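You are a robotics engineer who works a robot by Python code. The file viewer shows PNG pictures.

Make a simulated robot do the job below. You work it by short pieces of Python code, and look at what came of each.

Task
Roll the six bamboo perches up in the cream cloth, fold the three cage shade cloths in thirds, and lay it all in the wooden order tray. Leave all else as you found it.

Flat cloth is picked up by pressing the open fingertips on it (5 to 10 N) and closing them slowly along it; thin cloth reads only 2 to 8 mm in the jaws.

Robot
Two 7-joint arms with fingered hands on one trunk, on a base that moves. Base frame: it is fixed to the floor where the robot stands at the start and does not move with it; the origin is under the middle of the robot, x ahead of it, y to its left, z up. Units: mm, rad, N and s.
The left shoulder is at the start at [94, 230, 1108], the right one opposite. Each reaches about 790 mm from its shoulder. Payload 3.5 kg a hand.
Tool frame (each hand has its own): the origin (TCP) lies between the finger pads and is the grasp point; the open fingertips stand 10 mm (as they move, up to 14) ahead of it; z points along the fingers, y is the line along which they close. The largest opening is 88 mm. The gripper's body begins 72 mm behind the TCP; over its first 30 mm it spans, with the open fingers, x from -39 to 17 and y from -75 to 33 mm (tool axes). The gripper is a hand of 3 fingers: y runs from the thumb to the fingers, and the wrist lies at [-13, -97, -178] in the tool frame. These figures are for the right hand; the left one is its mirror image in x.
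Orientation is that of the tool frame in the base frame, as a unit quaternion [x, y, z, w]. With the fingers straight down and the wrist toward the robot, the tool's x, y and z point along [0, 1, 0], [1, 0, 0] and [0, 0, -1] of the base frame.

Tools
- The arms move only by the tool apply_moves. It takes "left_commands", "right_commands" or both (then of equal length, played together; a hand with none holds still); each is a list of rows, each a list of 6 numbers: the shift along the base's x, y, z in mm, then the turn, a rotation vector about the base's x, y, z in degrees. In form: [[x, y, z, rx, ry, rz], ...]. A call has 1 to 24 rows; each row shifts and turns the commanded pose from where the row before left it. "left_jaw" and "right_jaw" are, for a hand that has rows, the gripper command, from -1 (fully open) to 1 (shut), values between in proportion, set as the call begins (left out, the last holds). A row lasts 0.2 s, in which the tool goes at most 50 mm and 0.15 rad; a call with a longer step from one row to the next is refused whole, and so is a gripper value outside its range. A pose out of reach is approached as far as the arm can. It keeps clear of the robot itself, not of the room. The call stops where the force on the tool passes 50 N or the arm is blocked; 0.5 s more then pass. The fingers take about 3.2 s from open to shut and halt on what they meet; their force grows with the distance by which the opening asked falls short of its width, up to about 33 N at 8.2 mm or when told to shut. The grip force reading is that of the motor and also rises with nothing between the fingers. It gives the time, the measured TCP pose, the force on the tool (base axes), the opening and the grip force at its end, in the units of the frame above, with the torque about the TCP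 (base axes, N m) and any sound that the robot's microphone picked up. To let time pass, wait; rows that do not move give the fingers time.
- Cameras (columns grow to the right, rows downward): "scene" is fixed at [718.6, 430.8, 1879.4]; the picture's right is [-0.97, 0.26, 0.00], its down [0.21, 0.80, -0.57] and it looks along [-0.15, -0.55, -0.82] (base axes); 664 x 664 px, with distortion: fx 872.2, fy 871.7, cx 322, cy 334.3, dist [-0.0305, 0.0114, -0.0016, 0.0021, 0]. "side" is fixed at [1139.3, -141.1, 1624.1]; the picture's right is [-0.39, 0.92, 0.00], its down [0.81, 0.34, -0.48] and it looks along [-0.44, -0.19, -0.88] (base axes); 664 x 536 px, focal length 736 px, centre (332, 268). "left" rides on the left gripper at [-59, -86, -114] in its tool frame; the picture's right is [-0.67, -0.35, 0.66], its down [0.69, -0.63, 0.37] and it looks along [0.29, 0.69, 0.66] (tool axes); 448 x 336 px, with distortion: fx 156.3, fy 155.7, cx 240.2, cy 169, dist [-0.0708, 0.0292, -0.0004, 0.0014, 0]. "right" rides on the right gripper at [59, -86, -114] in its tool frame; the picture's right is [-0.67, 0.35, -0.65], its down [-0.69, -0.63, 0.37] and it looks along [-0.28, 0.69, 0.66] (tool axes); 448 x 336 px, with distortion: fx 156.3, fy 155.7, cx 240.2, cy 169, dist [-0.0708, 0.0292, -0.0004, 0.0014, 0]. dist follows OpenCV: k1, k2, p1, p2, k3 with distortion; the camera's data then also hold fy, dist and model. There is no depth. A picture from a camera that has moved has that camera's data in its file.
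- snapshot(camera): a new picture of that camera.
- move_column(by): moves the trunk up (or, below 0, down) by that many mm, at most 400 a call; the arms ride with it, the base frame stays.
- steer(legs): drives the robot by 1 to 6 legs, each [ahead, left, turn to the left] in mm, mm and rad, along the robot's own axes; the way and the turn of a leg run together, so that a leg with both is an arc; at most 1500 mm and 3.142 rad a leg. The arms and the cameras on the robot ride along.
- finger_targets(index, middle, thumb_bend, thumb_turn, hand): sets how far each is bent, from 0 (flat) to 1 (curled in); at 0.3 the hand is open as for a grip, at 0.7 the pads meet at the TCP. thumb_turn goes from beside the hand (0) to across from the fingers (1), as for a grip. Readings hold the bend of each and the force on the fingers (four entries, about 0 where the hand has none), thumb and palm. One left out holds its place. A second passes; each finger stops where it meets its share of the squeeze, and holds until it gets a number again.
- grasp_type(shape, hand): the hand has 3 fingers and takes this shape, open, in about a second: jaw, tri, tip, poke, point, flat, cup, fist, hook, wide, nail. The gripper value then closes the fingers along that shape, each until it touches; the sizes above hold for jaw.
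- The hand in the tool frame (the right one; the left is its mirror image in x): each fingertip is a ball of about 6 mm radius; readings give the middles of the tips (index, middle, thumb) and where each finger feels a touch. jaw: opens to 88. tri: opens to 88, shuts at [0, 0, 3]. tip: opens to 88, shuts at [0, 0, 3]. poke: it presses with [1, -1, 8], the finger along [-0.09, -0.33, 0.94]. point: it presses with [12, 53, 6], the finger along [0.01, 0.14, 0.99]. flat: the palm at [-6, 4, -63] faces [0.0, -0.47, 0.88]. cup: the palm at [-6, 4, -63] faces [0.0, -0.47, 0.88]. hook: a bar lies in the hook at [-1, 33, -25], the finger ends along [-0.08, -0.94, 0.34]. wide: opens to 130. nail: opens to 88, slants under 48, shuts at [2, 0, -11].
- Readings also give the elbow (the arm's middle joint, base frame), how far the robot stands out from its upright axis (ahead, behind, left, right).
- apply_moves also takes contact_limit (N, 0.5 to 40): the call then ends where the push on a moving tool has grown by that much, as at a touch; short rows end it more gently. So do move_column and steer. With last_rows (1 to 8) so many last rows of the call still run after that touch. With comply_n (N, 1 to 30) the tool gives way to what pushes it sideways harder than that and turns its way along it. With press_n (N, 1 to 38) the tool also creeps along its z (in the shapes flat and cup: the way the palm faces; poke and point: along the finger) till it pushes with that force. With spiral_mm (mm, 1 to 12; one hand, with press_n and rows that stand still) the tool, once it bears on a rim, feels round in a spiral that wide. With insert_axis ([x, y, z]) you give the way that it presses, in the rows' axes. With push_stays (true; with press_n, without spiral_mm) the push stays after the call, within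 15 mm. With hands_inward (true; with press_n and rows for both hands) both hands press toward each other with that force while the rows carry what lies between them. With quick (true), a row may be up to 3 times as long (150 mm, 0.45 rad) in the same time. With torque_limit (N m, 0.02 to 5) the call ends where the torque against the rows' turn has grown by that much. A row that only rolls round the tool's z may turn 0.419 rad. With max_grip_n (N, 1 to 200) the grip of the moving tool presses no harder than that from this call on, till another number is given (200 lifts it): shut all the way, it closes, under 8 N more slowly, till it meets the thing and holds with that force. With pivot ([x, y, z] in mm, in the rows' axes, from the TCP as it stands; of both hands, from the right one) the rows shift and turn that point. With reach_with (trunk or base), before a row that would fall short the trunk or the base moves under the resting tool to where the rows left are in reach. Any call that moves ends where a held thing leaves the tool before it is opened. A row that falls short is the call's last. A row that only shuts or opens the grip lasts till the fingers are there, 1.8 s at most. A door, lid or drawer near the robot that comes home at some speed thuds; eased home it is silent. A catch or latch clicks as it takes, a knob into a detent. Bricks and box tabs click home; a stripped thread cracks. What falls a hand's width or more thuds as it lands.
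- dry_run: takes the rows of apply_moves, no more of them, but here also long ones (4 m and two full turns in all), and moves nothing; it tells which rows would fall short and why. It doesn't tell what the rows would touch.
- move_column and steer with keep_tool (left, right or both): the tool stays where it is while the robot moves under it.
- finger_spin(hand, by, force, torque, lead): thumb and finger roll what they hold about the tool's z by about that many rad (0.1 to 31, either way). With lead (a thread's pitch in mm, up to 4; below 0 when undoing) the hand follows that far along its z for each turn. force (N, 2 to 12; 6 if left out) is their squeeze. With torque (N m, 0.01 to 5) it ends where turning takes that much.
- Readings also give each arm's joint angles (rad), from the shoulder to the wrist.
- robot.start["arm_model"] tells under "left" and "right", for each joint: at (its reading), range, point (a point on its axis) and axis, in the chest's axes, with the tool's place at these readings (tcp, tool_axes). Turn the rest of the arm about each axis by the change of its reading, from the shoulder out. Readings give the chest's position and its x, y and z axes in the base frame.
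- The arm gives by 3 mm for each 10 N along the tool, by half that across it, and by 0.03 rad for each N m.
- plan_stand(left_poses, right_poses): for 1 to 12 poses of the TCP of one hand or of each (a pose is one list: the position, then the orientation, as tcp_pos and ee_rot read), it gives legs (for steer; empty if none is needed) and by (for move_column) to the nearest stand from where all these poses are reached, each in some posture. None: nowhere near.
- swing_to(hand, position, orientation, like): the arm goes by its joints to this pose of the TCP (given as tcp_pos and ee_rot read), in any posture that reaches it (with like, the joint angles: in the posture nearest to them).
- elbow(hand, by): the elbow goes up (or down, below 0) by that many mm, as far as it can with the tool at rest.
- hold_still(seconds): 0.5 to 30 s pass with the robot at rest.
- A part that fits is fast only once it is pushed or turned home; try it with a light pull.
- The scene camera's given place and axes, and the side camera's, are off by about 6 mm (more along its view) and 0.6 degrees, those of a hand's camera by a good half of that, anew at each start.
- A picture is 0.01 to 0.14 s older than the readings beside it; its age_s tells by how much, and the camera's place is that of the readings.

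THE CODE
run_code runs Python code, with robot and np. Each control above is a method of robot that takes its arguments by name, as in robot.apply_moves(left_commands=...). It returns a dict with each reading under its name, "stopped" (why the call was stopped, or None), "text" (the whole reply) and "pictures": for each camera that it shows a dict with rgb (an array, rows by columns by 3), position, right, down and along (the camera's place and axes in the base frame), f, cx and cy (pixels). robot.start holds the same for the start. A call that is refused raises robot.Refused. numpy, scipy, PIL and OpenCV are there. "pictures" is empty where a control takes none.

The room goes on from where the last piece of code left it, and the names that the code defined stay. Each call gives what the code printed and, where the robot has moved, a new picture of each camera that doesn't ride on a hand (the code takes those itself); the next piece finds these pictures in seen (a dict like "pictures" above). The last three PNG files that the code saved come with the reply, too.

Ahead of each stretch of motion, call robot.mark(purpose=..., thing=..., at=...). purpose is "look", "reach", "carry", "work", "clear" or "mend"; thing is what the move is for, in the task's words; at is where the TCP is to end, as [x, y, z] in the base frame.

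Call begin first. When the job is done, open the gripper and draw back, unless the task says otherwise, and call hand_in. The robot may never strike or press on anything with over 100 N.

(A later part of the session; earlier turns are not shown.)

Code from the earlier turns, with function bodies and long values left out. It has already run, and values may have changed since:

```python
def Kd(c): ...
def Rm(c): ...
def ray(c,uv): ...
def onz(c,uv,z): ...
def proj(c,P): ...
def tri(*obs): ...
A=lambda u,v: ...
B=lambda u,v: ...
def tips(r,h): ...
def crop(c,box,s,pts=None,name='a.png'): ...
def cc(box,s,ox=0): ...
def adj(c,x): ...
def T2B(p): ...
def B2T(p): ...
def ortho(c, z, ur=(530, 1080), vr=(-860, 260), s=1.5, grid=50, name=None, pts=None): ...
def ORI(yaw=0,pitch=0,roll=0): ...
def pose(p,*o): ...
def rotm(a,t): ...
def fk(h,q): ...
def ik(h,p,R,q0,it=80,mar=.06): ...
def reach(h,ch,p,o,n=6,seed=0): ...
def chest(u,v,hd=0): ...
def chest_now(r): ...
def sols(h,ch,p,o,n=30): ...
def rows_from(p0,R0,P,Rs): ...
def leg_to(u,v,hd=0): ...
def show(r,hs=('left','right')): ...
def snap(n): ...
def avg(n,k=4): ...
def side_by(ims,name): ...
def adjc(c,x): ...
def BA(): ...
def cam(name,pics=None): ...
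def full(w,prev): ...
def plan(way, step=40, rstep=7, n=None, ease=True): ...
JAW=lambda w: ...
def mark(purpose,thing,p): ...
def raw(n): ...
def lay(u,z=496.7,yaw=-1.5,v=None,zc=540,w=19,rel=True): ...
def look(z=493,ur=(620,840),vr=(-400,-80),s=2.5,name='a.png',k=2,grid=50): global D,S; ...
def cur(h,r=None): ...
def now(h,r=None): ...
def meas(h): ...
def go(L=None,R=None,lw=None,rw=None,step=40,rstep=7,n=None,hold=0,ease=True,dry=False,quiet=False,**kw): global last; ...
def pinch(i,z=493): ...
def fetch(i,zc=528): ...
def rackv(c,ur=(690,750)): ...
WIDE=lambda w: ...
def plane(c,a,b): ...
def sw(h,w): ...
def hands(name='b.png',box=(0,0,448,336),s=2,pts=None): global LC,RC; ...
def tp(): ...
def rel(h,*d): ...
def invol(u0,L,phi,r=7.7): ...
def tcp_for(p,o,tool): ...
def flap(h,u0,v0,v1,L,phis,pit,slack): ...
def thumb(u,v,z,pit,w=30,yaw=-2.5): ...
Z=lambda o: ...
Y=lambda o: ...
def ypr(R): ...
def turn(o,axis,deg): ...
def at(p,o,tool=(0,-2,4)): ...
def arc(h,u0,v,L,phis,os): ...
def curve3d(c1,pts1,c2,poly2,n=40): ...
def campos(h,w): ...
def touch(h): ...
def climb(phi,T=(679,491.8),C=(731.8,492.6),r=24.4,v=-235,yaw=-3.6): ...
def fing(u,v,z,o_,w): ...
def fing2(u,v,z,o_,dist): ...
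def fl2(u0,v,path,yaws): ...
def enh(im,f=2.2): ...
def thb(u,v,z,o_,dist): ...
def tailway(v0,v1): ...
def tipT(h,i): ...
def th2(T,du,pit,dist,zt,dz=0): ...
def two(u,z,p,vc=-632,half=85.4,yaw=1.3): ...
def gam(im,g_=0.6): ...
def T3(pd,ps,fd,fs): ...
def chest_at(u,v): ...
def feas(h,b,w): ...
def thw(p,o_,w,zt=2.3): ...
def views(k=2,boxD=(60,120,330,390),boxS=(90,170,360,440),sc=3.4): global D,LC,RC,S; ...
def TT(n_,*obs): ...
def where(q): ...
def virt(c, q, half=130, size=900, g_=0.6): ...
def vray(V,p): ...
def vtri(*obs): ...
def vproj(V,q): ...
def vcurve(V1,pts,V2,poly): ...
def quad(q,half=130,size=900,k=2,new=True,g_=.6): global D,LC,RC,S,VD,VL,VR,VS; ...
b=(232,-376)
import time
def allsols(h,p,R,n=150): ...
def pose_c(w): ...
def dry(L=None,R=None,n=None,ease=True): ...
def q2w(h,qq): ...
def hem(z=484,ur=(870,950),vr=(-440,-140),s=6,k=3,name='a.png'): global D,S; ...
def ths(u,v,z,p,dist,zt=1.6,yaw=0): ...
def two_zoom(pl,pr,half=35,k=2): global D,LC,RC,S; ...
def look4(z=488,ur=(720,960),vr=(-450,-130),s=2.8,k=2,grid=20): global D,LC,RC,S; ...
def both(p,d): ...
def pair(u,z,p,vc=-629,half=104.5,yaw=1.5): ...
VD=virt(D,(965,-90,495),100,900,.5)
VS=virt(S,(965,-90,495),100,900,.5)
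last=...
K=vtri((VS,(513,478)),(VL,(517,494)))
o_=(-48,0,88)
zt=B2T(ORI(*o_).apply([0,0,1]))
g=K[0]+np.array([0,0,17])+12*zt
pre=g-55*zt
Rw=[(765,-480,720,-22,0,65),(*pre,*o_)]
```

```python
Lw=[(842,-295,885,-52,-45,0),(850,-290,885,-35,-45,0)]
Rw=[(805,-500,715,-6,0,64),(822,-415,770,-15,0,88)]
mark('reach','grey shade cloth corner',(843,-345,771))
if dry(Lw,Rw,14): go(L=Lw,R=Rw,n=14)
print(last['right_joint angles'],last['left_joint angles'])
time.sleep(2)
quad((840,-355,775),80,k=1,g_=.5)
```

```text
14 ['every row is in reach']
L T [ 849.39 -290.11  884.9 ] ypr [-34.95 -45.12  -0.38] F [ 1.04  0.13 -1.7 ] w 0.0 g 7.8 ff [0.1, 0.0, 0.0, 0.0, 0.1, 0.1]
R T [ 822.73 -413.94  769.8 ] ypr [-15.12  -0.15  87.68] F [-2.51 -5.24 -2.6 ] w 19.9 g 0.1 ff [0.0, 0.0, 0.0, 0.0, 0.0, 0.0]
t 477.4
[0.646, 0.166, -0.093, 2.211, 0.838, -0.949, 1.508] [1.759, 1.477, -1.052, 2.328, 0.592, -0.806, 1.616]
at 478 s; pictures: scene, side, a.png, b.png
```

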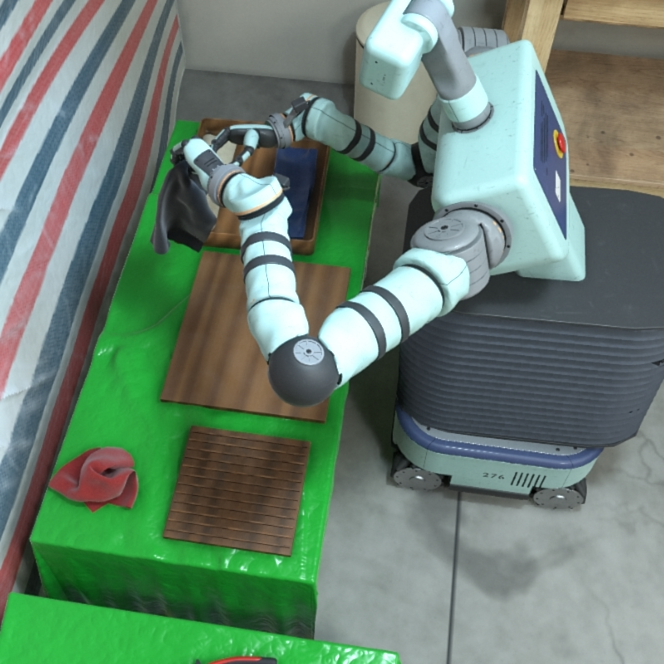

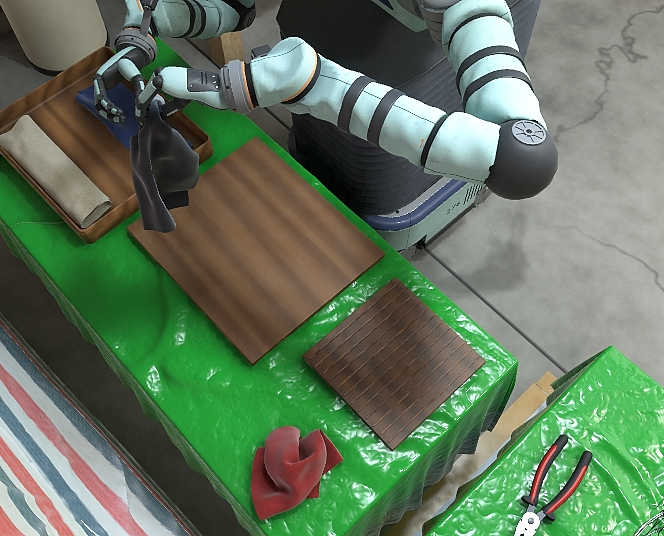

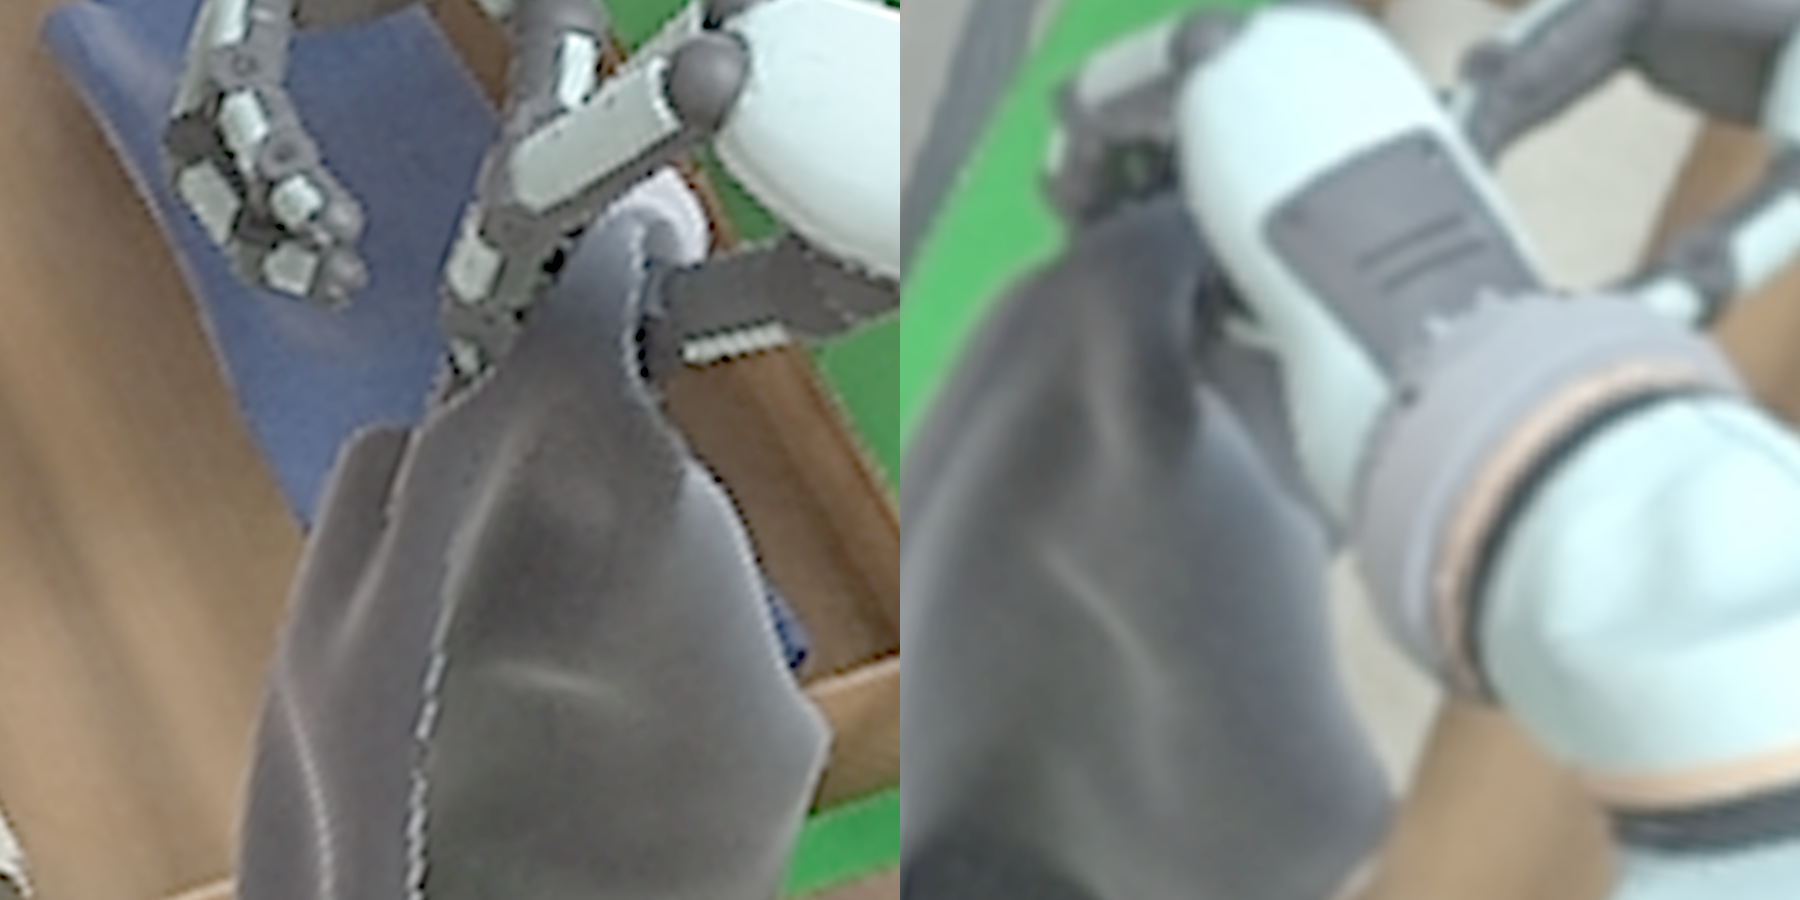

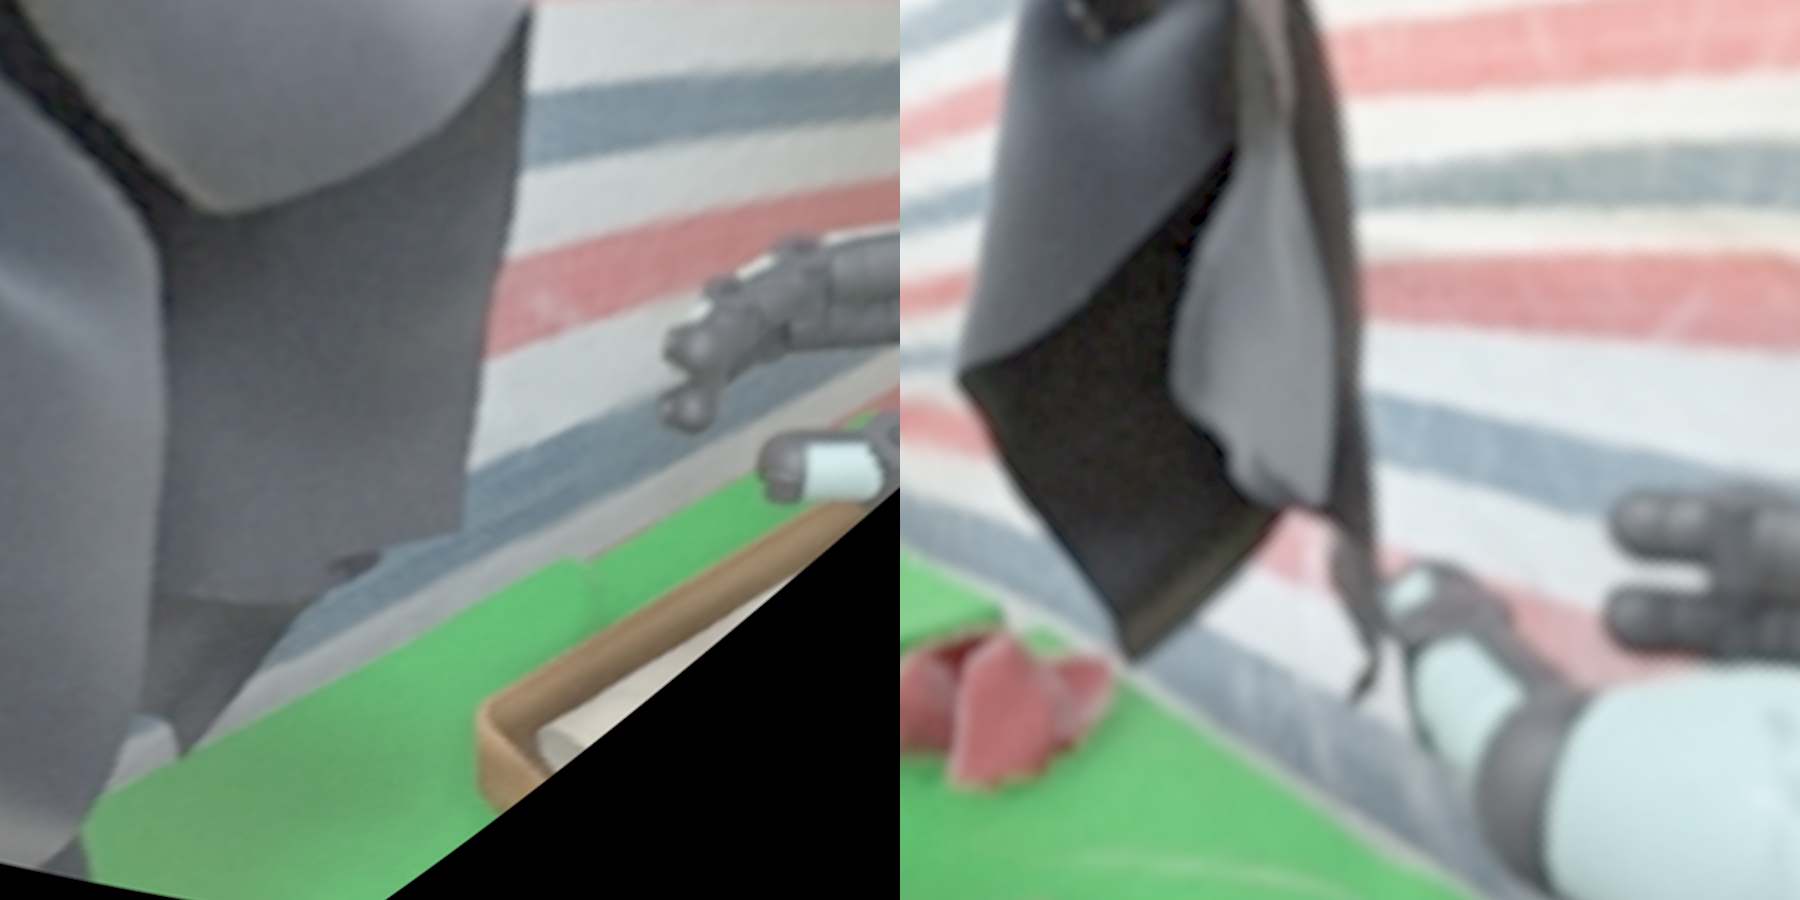

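```python
K=vtri((VR,(428,508)),(VL,(461,530)));print('corner',K)
print('edge',vcurve(VL,[(467,470),(478,390),(492,280),(515,180)],VR,[(428,508),(435,400),(428,300),(400,170),(385,100),(380,0)]))
print('hem',vcurve(VL,[(420,538),(385,548),(335,570),(320,598),(250,602),(170,595)],VR,[(428,508),(385,505),(345,490),(325,450),(280,400),(272,350)]))
print('dark',vtri((VL,(183,752)),(VR,(455,700))),vtri((VL,(378,555)),(VR,(345,490))))
```

```text
corner (array([ 834.8, -353.2,  763.3]), [1.9, 1.9])
edge [[ 835.2 -355.3  773.4    0.7]
 [ 834.5 -356.8  790.1    1. ]
 [ 831.2 -356.7  812.6    1.3]
 [ 826.1 -356.5  831.2    0.5]]
hem [[ 825.3 -338.4  773.     0.5]
 [ 829.  -333.8  770.6    0.4]
 [ 835.6 -327.8  763.9    0.3]
 [ 836.6 -324.9  758.2   15. ]
 [ 845.2 -315.7  755.7    3.8]
 [ 865.2 -308.4  746.     0.4]]
dark (array([ 880.4, -309.6,  689.2]), [2.7, 2.7]) (array([ 832.4, -334.7,  764.9]), [0.9, 0.9])
at 478 s; pictures: none, as the robot has not moved
```

```python
Rw=[(830,-385,778,-8,0,88),(832.5,-343,781,-4,0,88)]
mark('reach','grey shade cloth corner',Rw[-1])
go(R=Rw,n=7)
c1=snap('left');c2=snap('right')
side_by([virt(c,(833,-343,781),50,700,.5)['im'] for c in(c1,c2)],'c.png')
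```

```text
R T [ 833.68 -341.83  779.8 ] ypr [-4.17  0.12 88.08] F [-3.38 -4.75 -1.5 ] w 19.9 g 0.0 ff [0.0, 0.1, 0.1, 0.0, 0.0, 0.1]
t 479.3
at 480 s; pictures: scene, side, c.png
```

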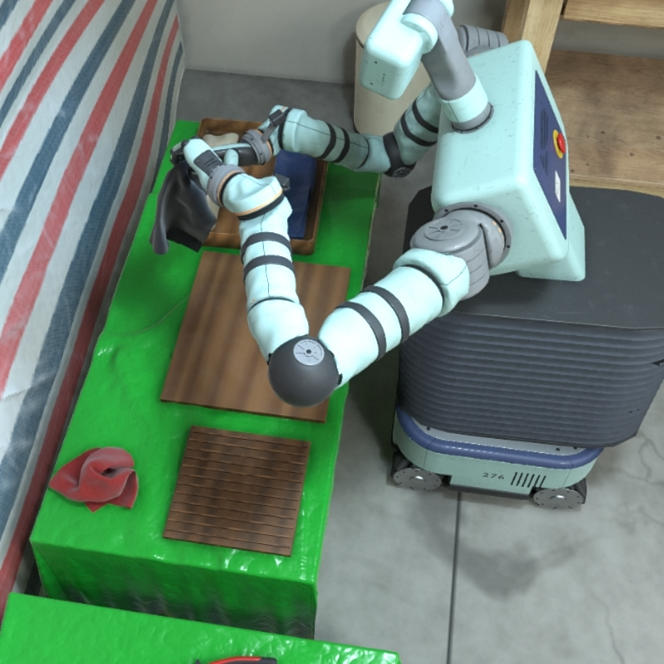

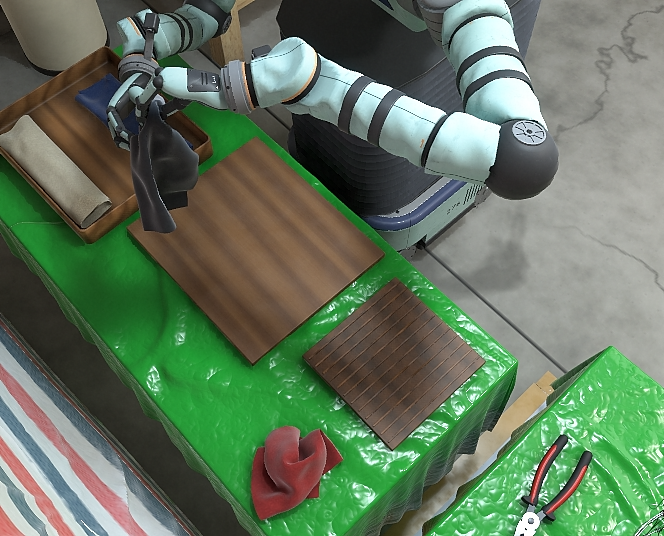

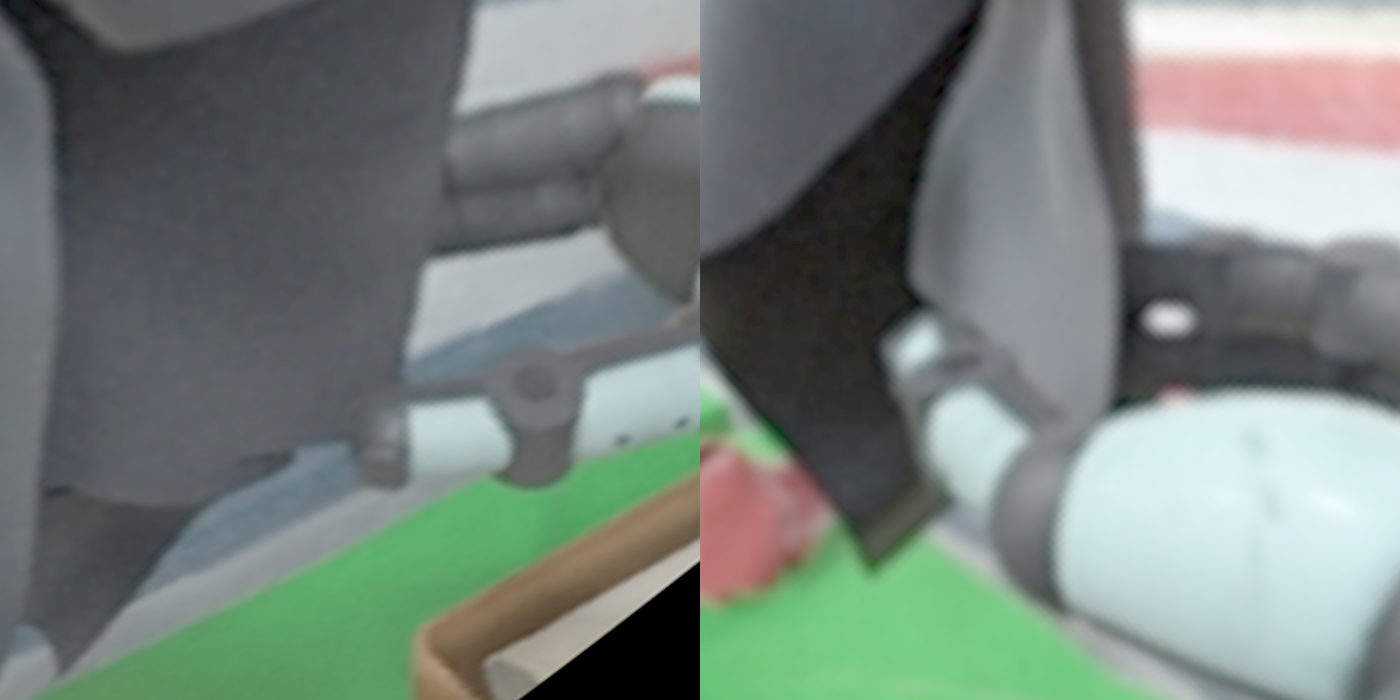

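```python
last=robot.apply_moves(right_commands=[[0]*6]*2,right_jaw=1,max_grip_n=8)
show(last)
Rw=[(826,-385,828,0,0,42),(815,-390,865,10,0,-15)]
Lw=[(843,-275,852,-38,-42,0),(830,-302,795,-40,-38,-5)]
mark('carry','grey shade cloth',Rw[-1])
if last['right_grip_force']>6 and dry(Lw,Rw,20): go(L=Lw,R=Rw,n=20)
print(last['right_joint angles'],last['left_joint angles'])
quad((820,-350,760),190,k=1,g_=.5)
```

```text
L T [ 849.5  -289.63  884.8 ] ypr [-34.95 -45.12  -0.38] F [ 1.09  0.26 -3.1 ] w 0.0 g 8.0 ff [0.0, 0.0, 0.0, 0.1, 0.1, 0.0]
R T [ 833.8 -342.1  779.8] ypr [-4.28  0.   88.11] F [-3.54 -4.38 -1.1 ] w 0.0 g 8.6 ff [0.1, 0.0, 0.1, 0.0, 0.0, 0.1]
t 481.6
20 ['every row is in reach']
L T [ 829.88 -300.93  794.2 ] ypr [-39.83 -38.18  -5.37] F [ 0.85 -0.94 -1.3 ] w 0.0 g 8.3 ff [0.0, 0.1, 0.1, 0.1, 0.1, 0.1]
R T [ 816.14 -389.1   863.8 ] ypr [ 10.02  -0.15 -15.04] F [-0.16 -1.38  0.  ] w 0.0 g 7.6 ff [0.0, 0.0, 0.0, 0.0, 0.0, 0.0]
t 486.6
[2.162, 0.703, -1.052, 1.833, 2.044, -2.452, 2.122] [1.607, 1.442, -1.136, 2.306, 0.438, -0.59, 1.564]
at 487 s; pictures: scene, side, a.png, b.png
```

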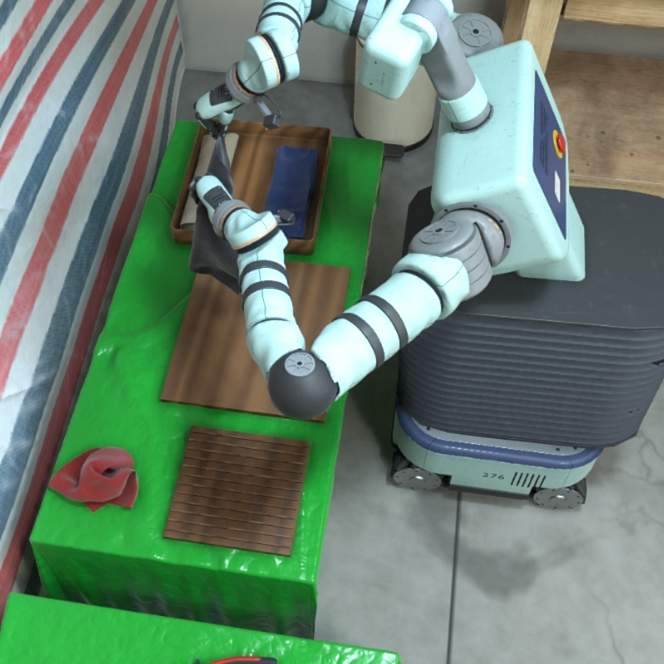

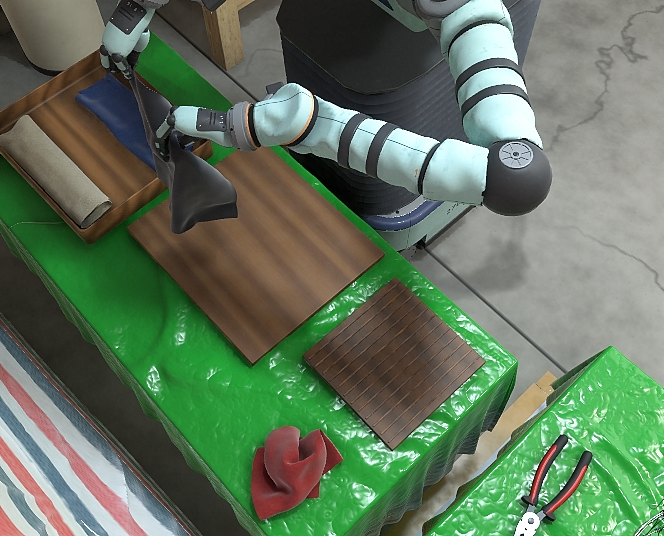

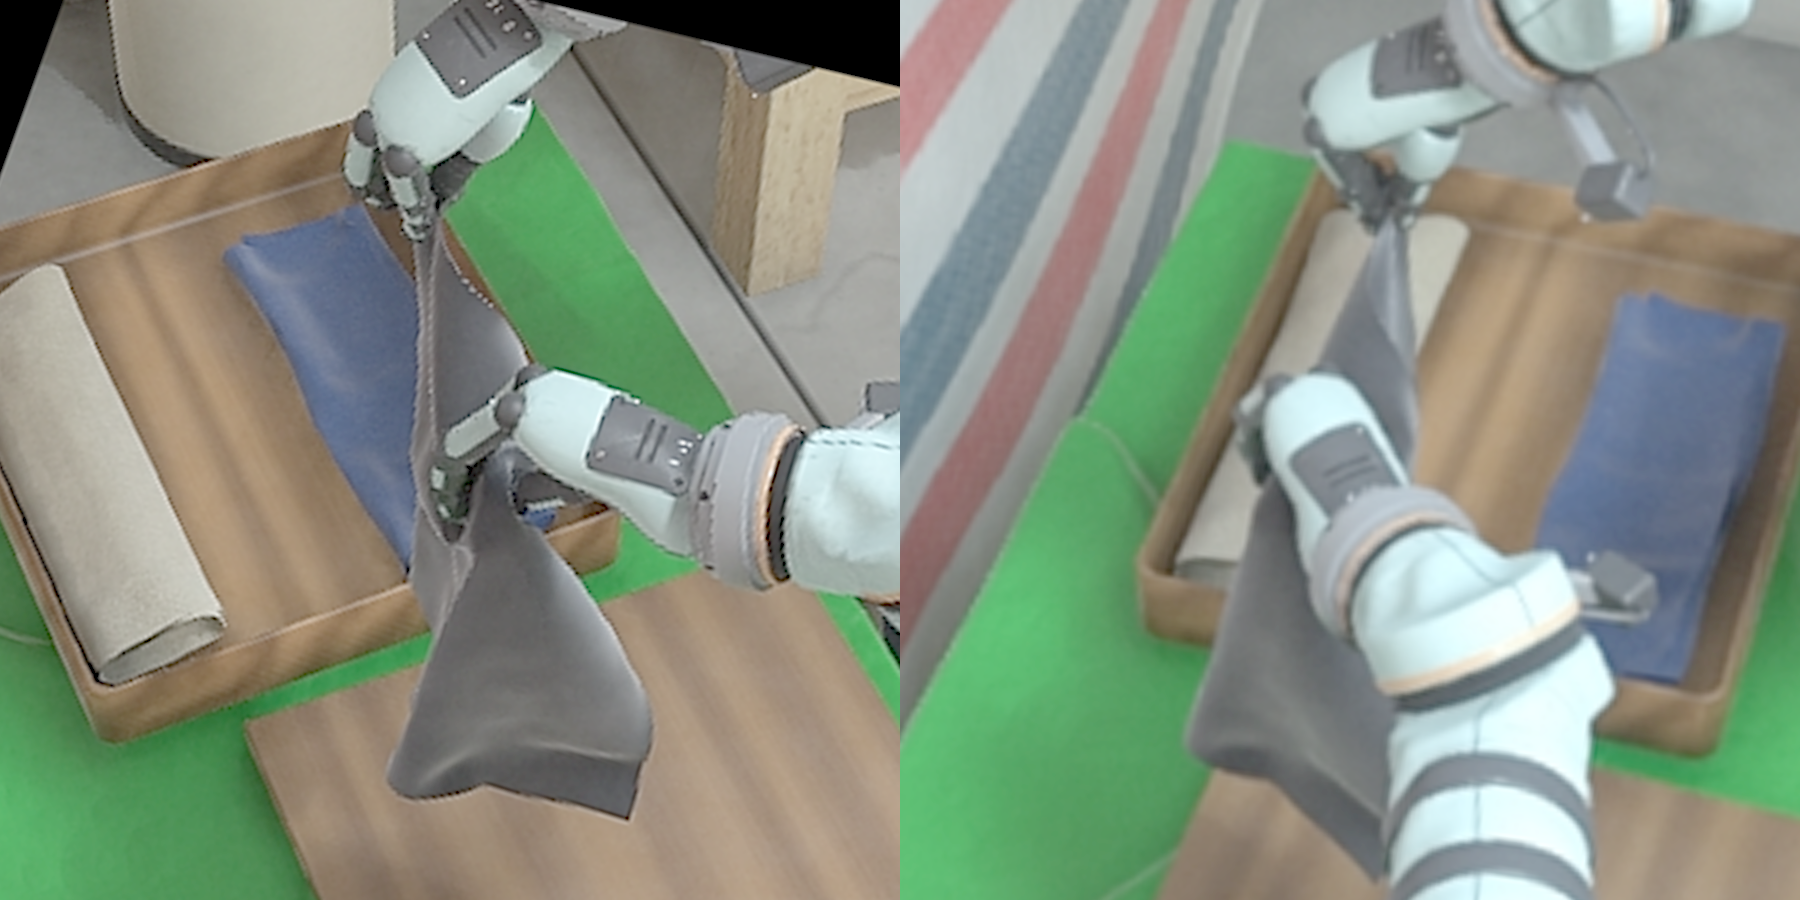

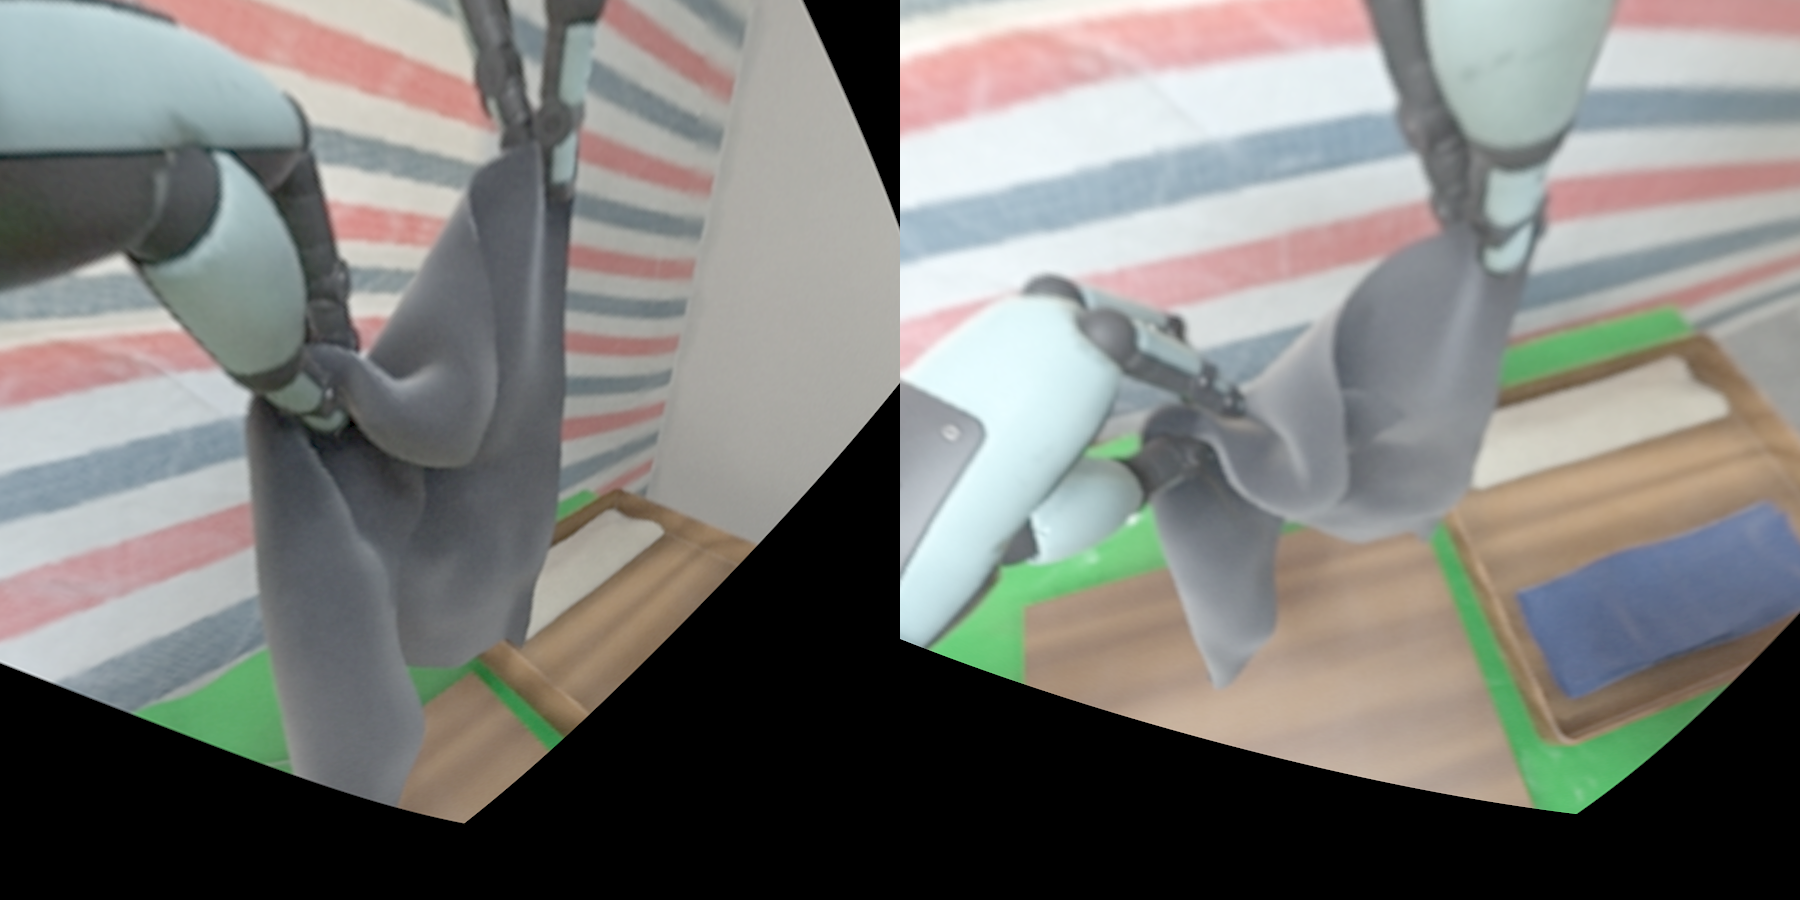

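```python
Lw=[(806,-268,800,-36,-34,-14),(785,-195,675,-8,-8,-68)]
Rw=[(815,-390,865,16,0,-22),(812,-390,865,32,0,-42)]
mark('clear','grey shade cloth',Lw[-1])
if dry(Lw,Rw,14):
    last=robot.apply_moves(left_commands=[[0]*6]*1,left_jaw=JAW(23))
    go(L=Lw,R=Rw,n=14)
print(last['right_joint angles'],last['left_joint angles'])
time.sleep(3)
quad((812,-380,690),190,k=1,g_=.5)
```

```text
14 ['every row is in reach']
L T [ 784.06 -194.03  674.4 ] ypr [ -8.1   -8.1  -68.07] F [ 2.36 -1.91 -3.7 ] w 23.2 g 0.1 ff [0.0, 0.1, 0.1, 0.0, 0.0, 0.0]
R T [ 813.11 -388.68  864.7 ] ypr [ 32.43   0.09 -42.06] F [0.5  1.09 0.6 ] w 0.0 g 7.9 ff [0.0, 0.0, 0.0, 0.0, 0.1, 0.0]
t 492.0
[2.272, 0.675, -1.241, 1.944, 1.876, -2.421, 1.709] [1.908, 1.56, -2.171, 2.005, 1.018, 0.75, 1.122]
at 498 s; pictures: scene, side, a.png, b.png
```

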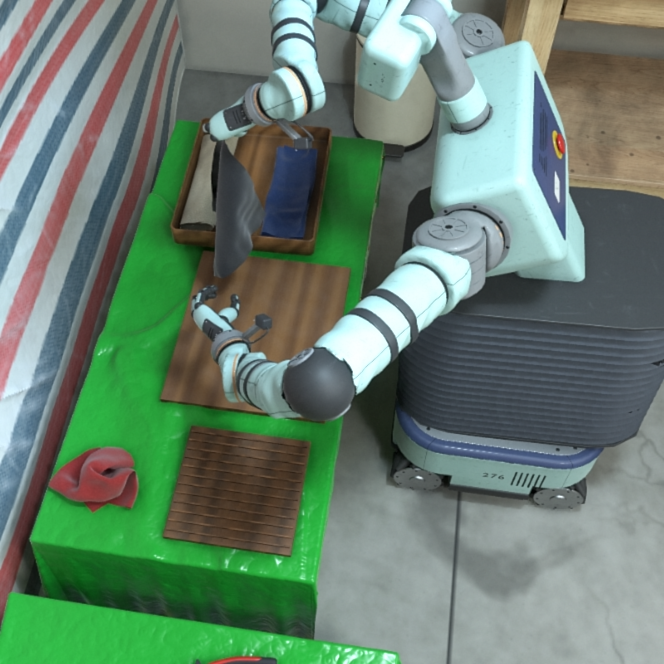

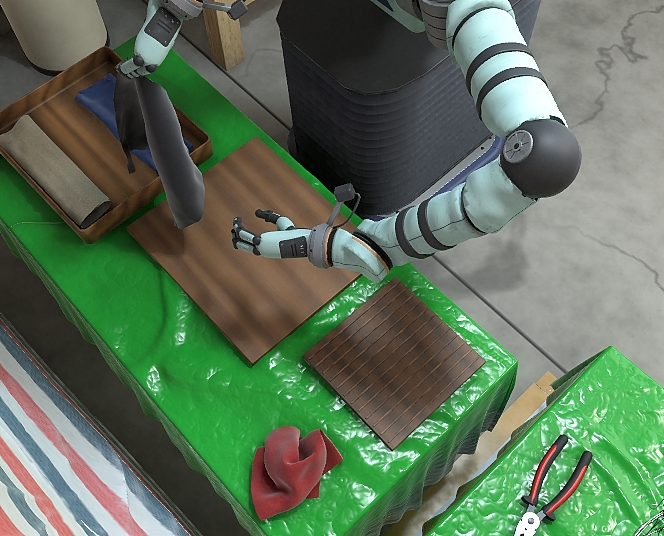

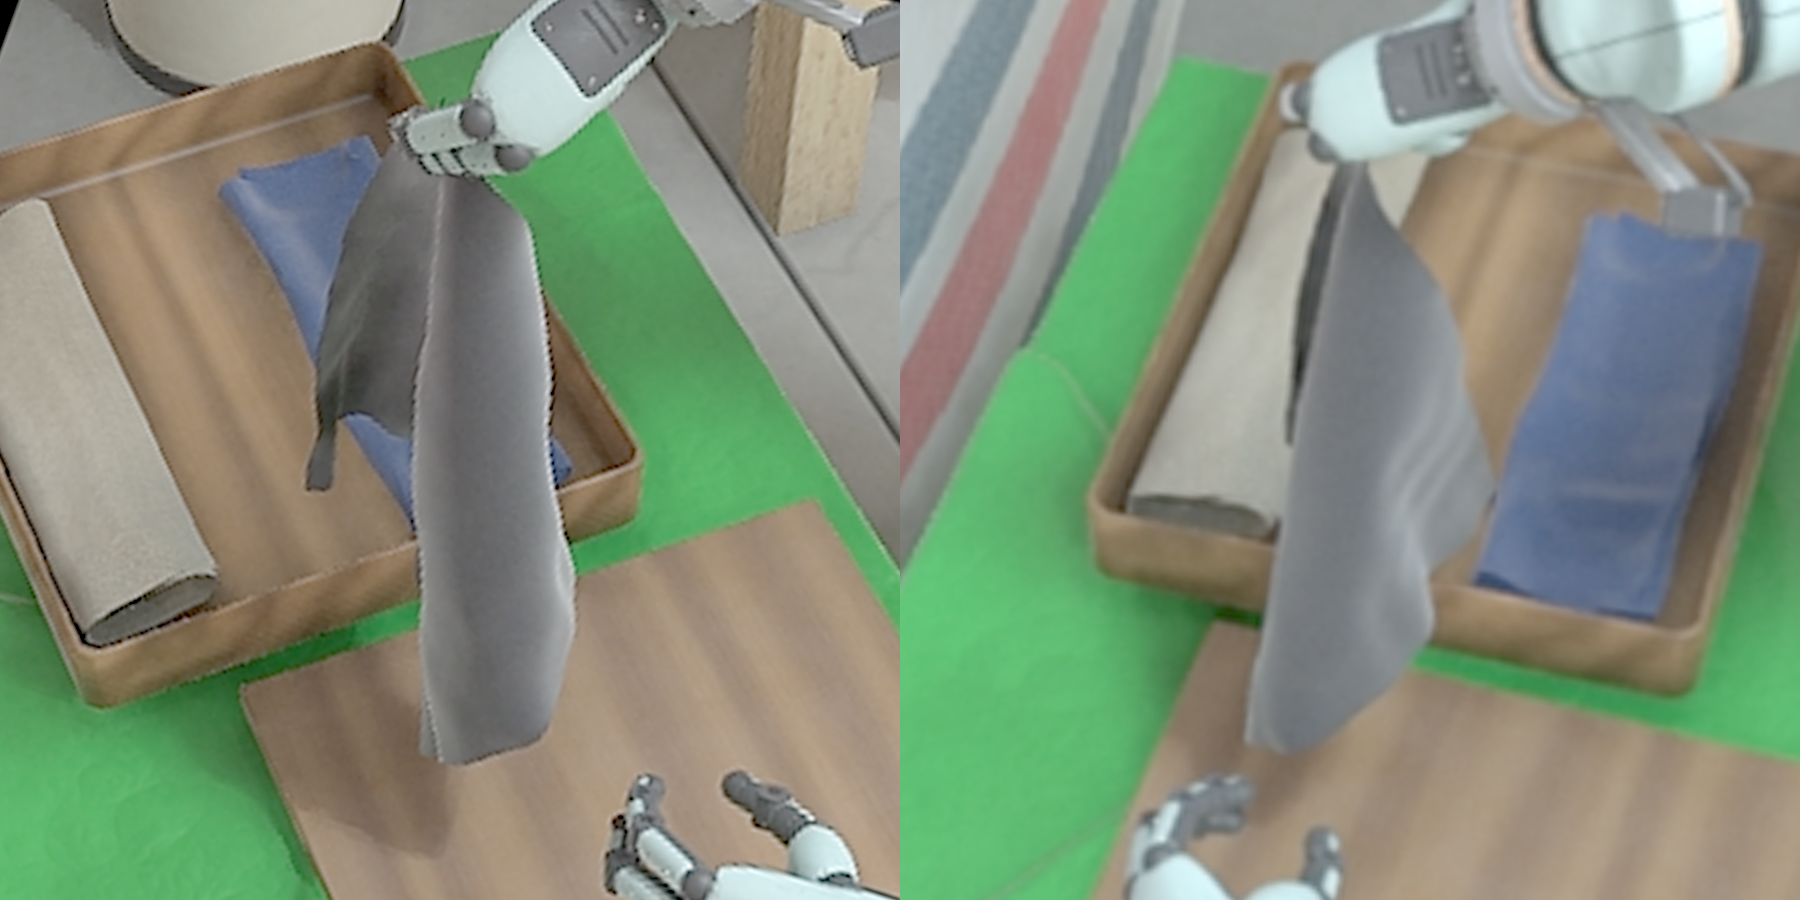

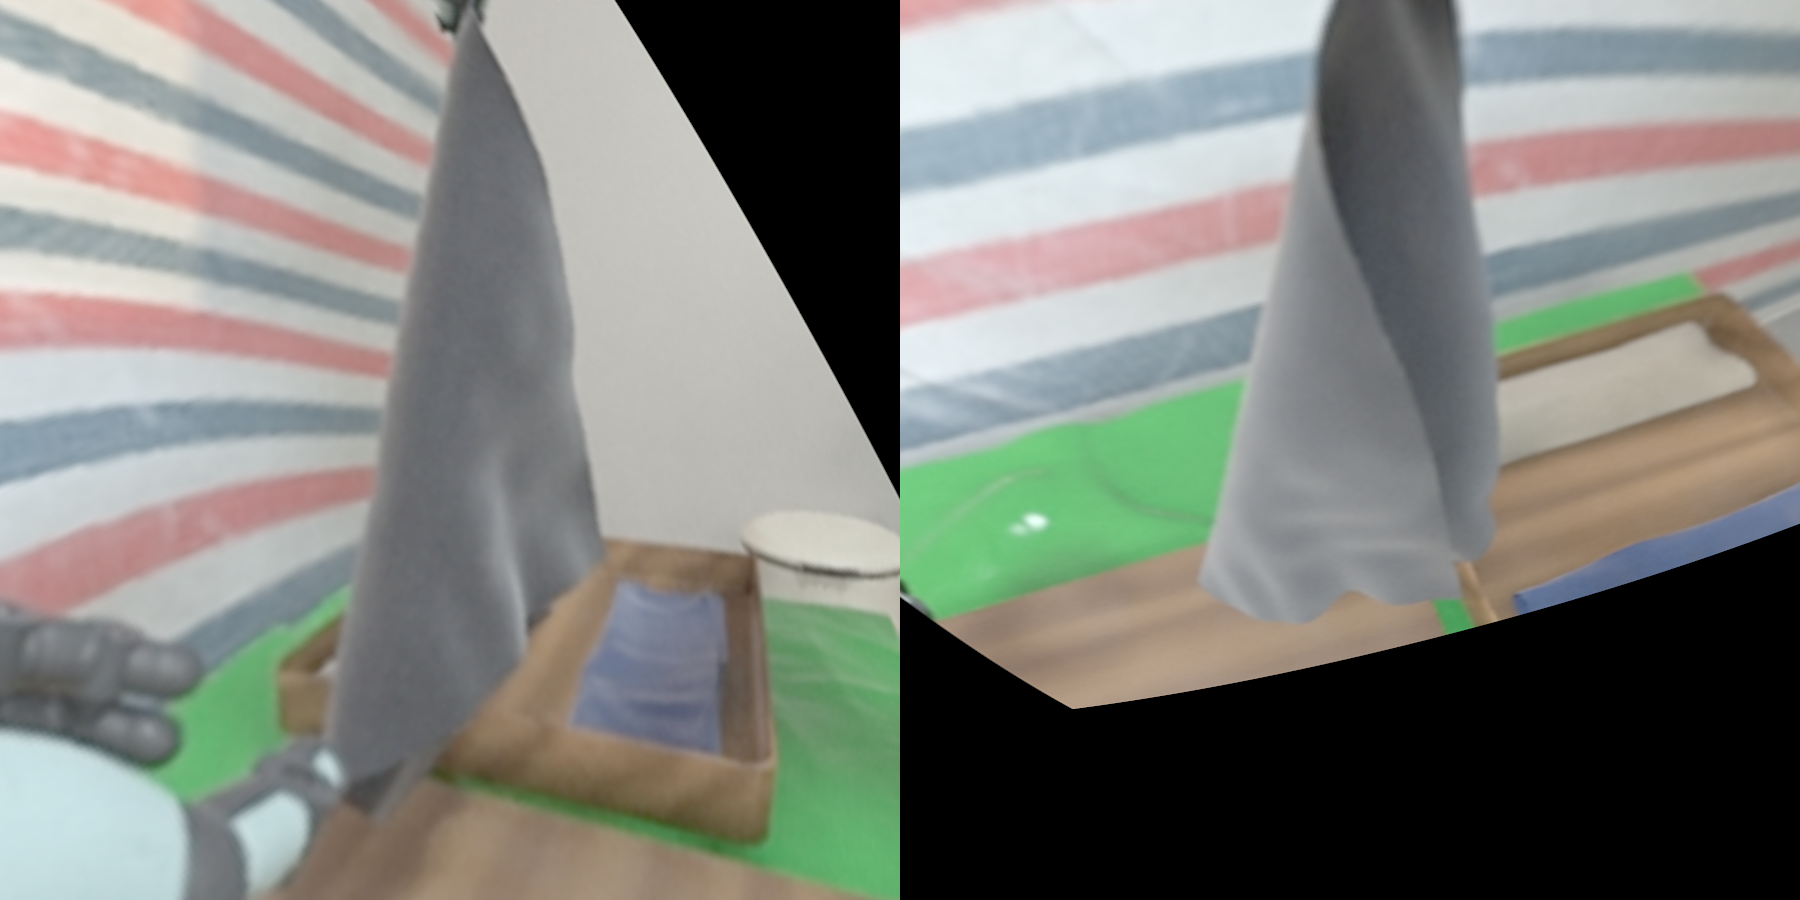

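```python
quad((812,-400,690),150,k=2,g_=.45)
```

```text
at 498 s; pictures: a.png, b.png
```

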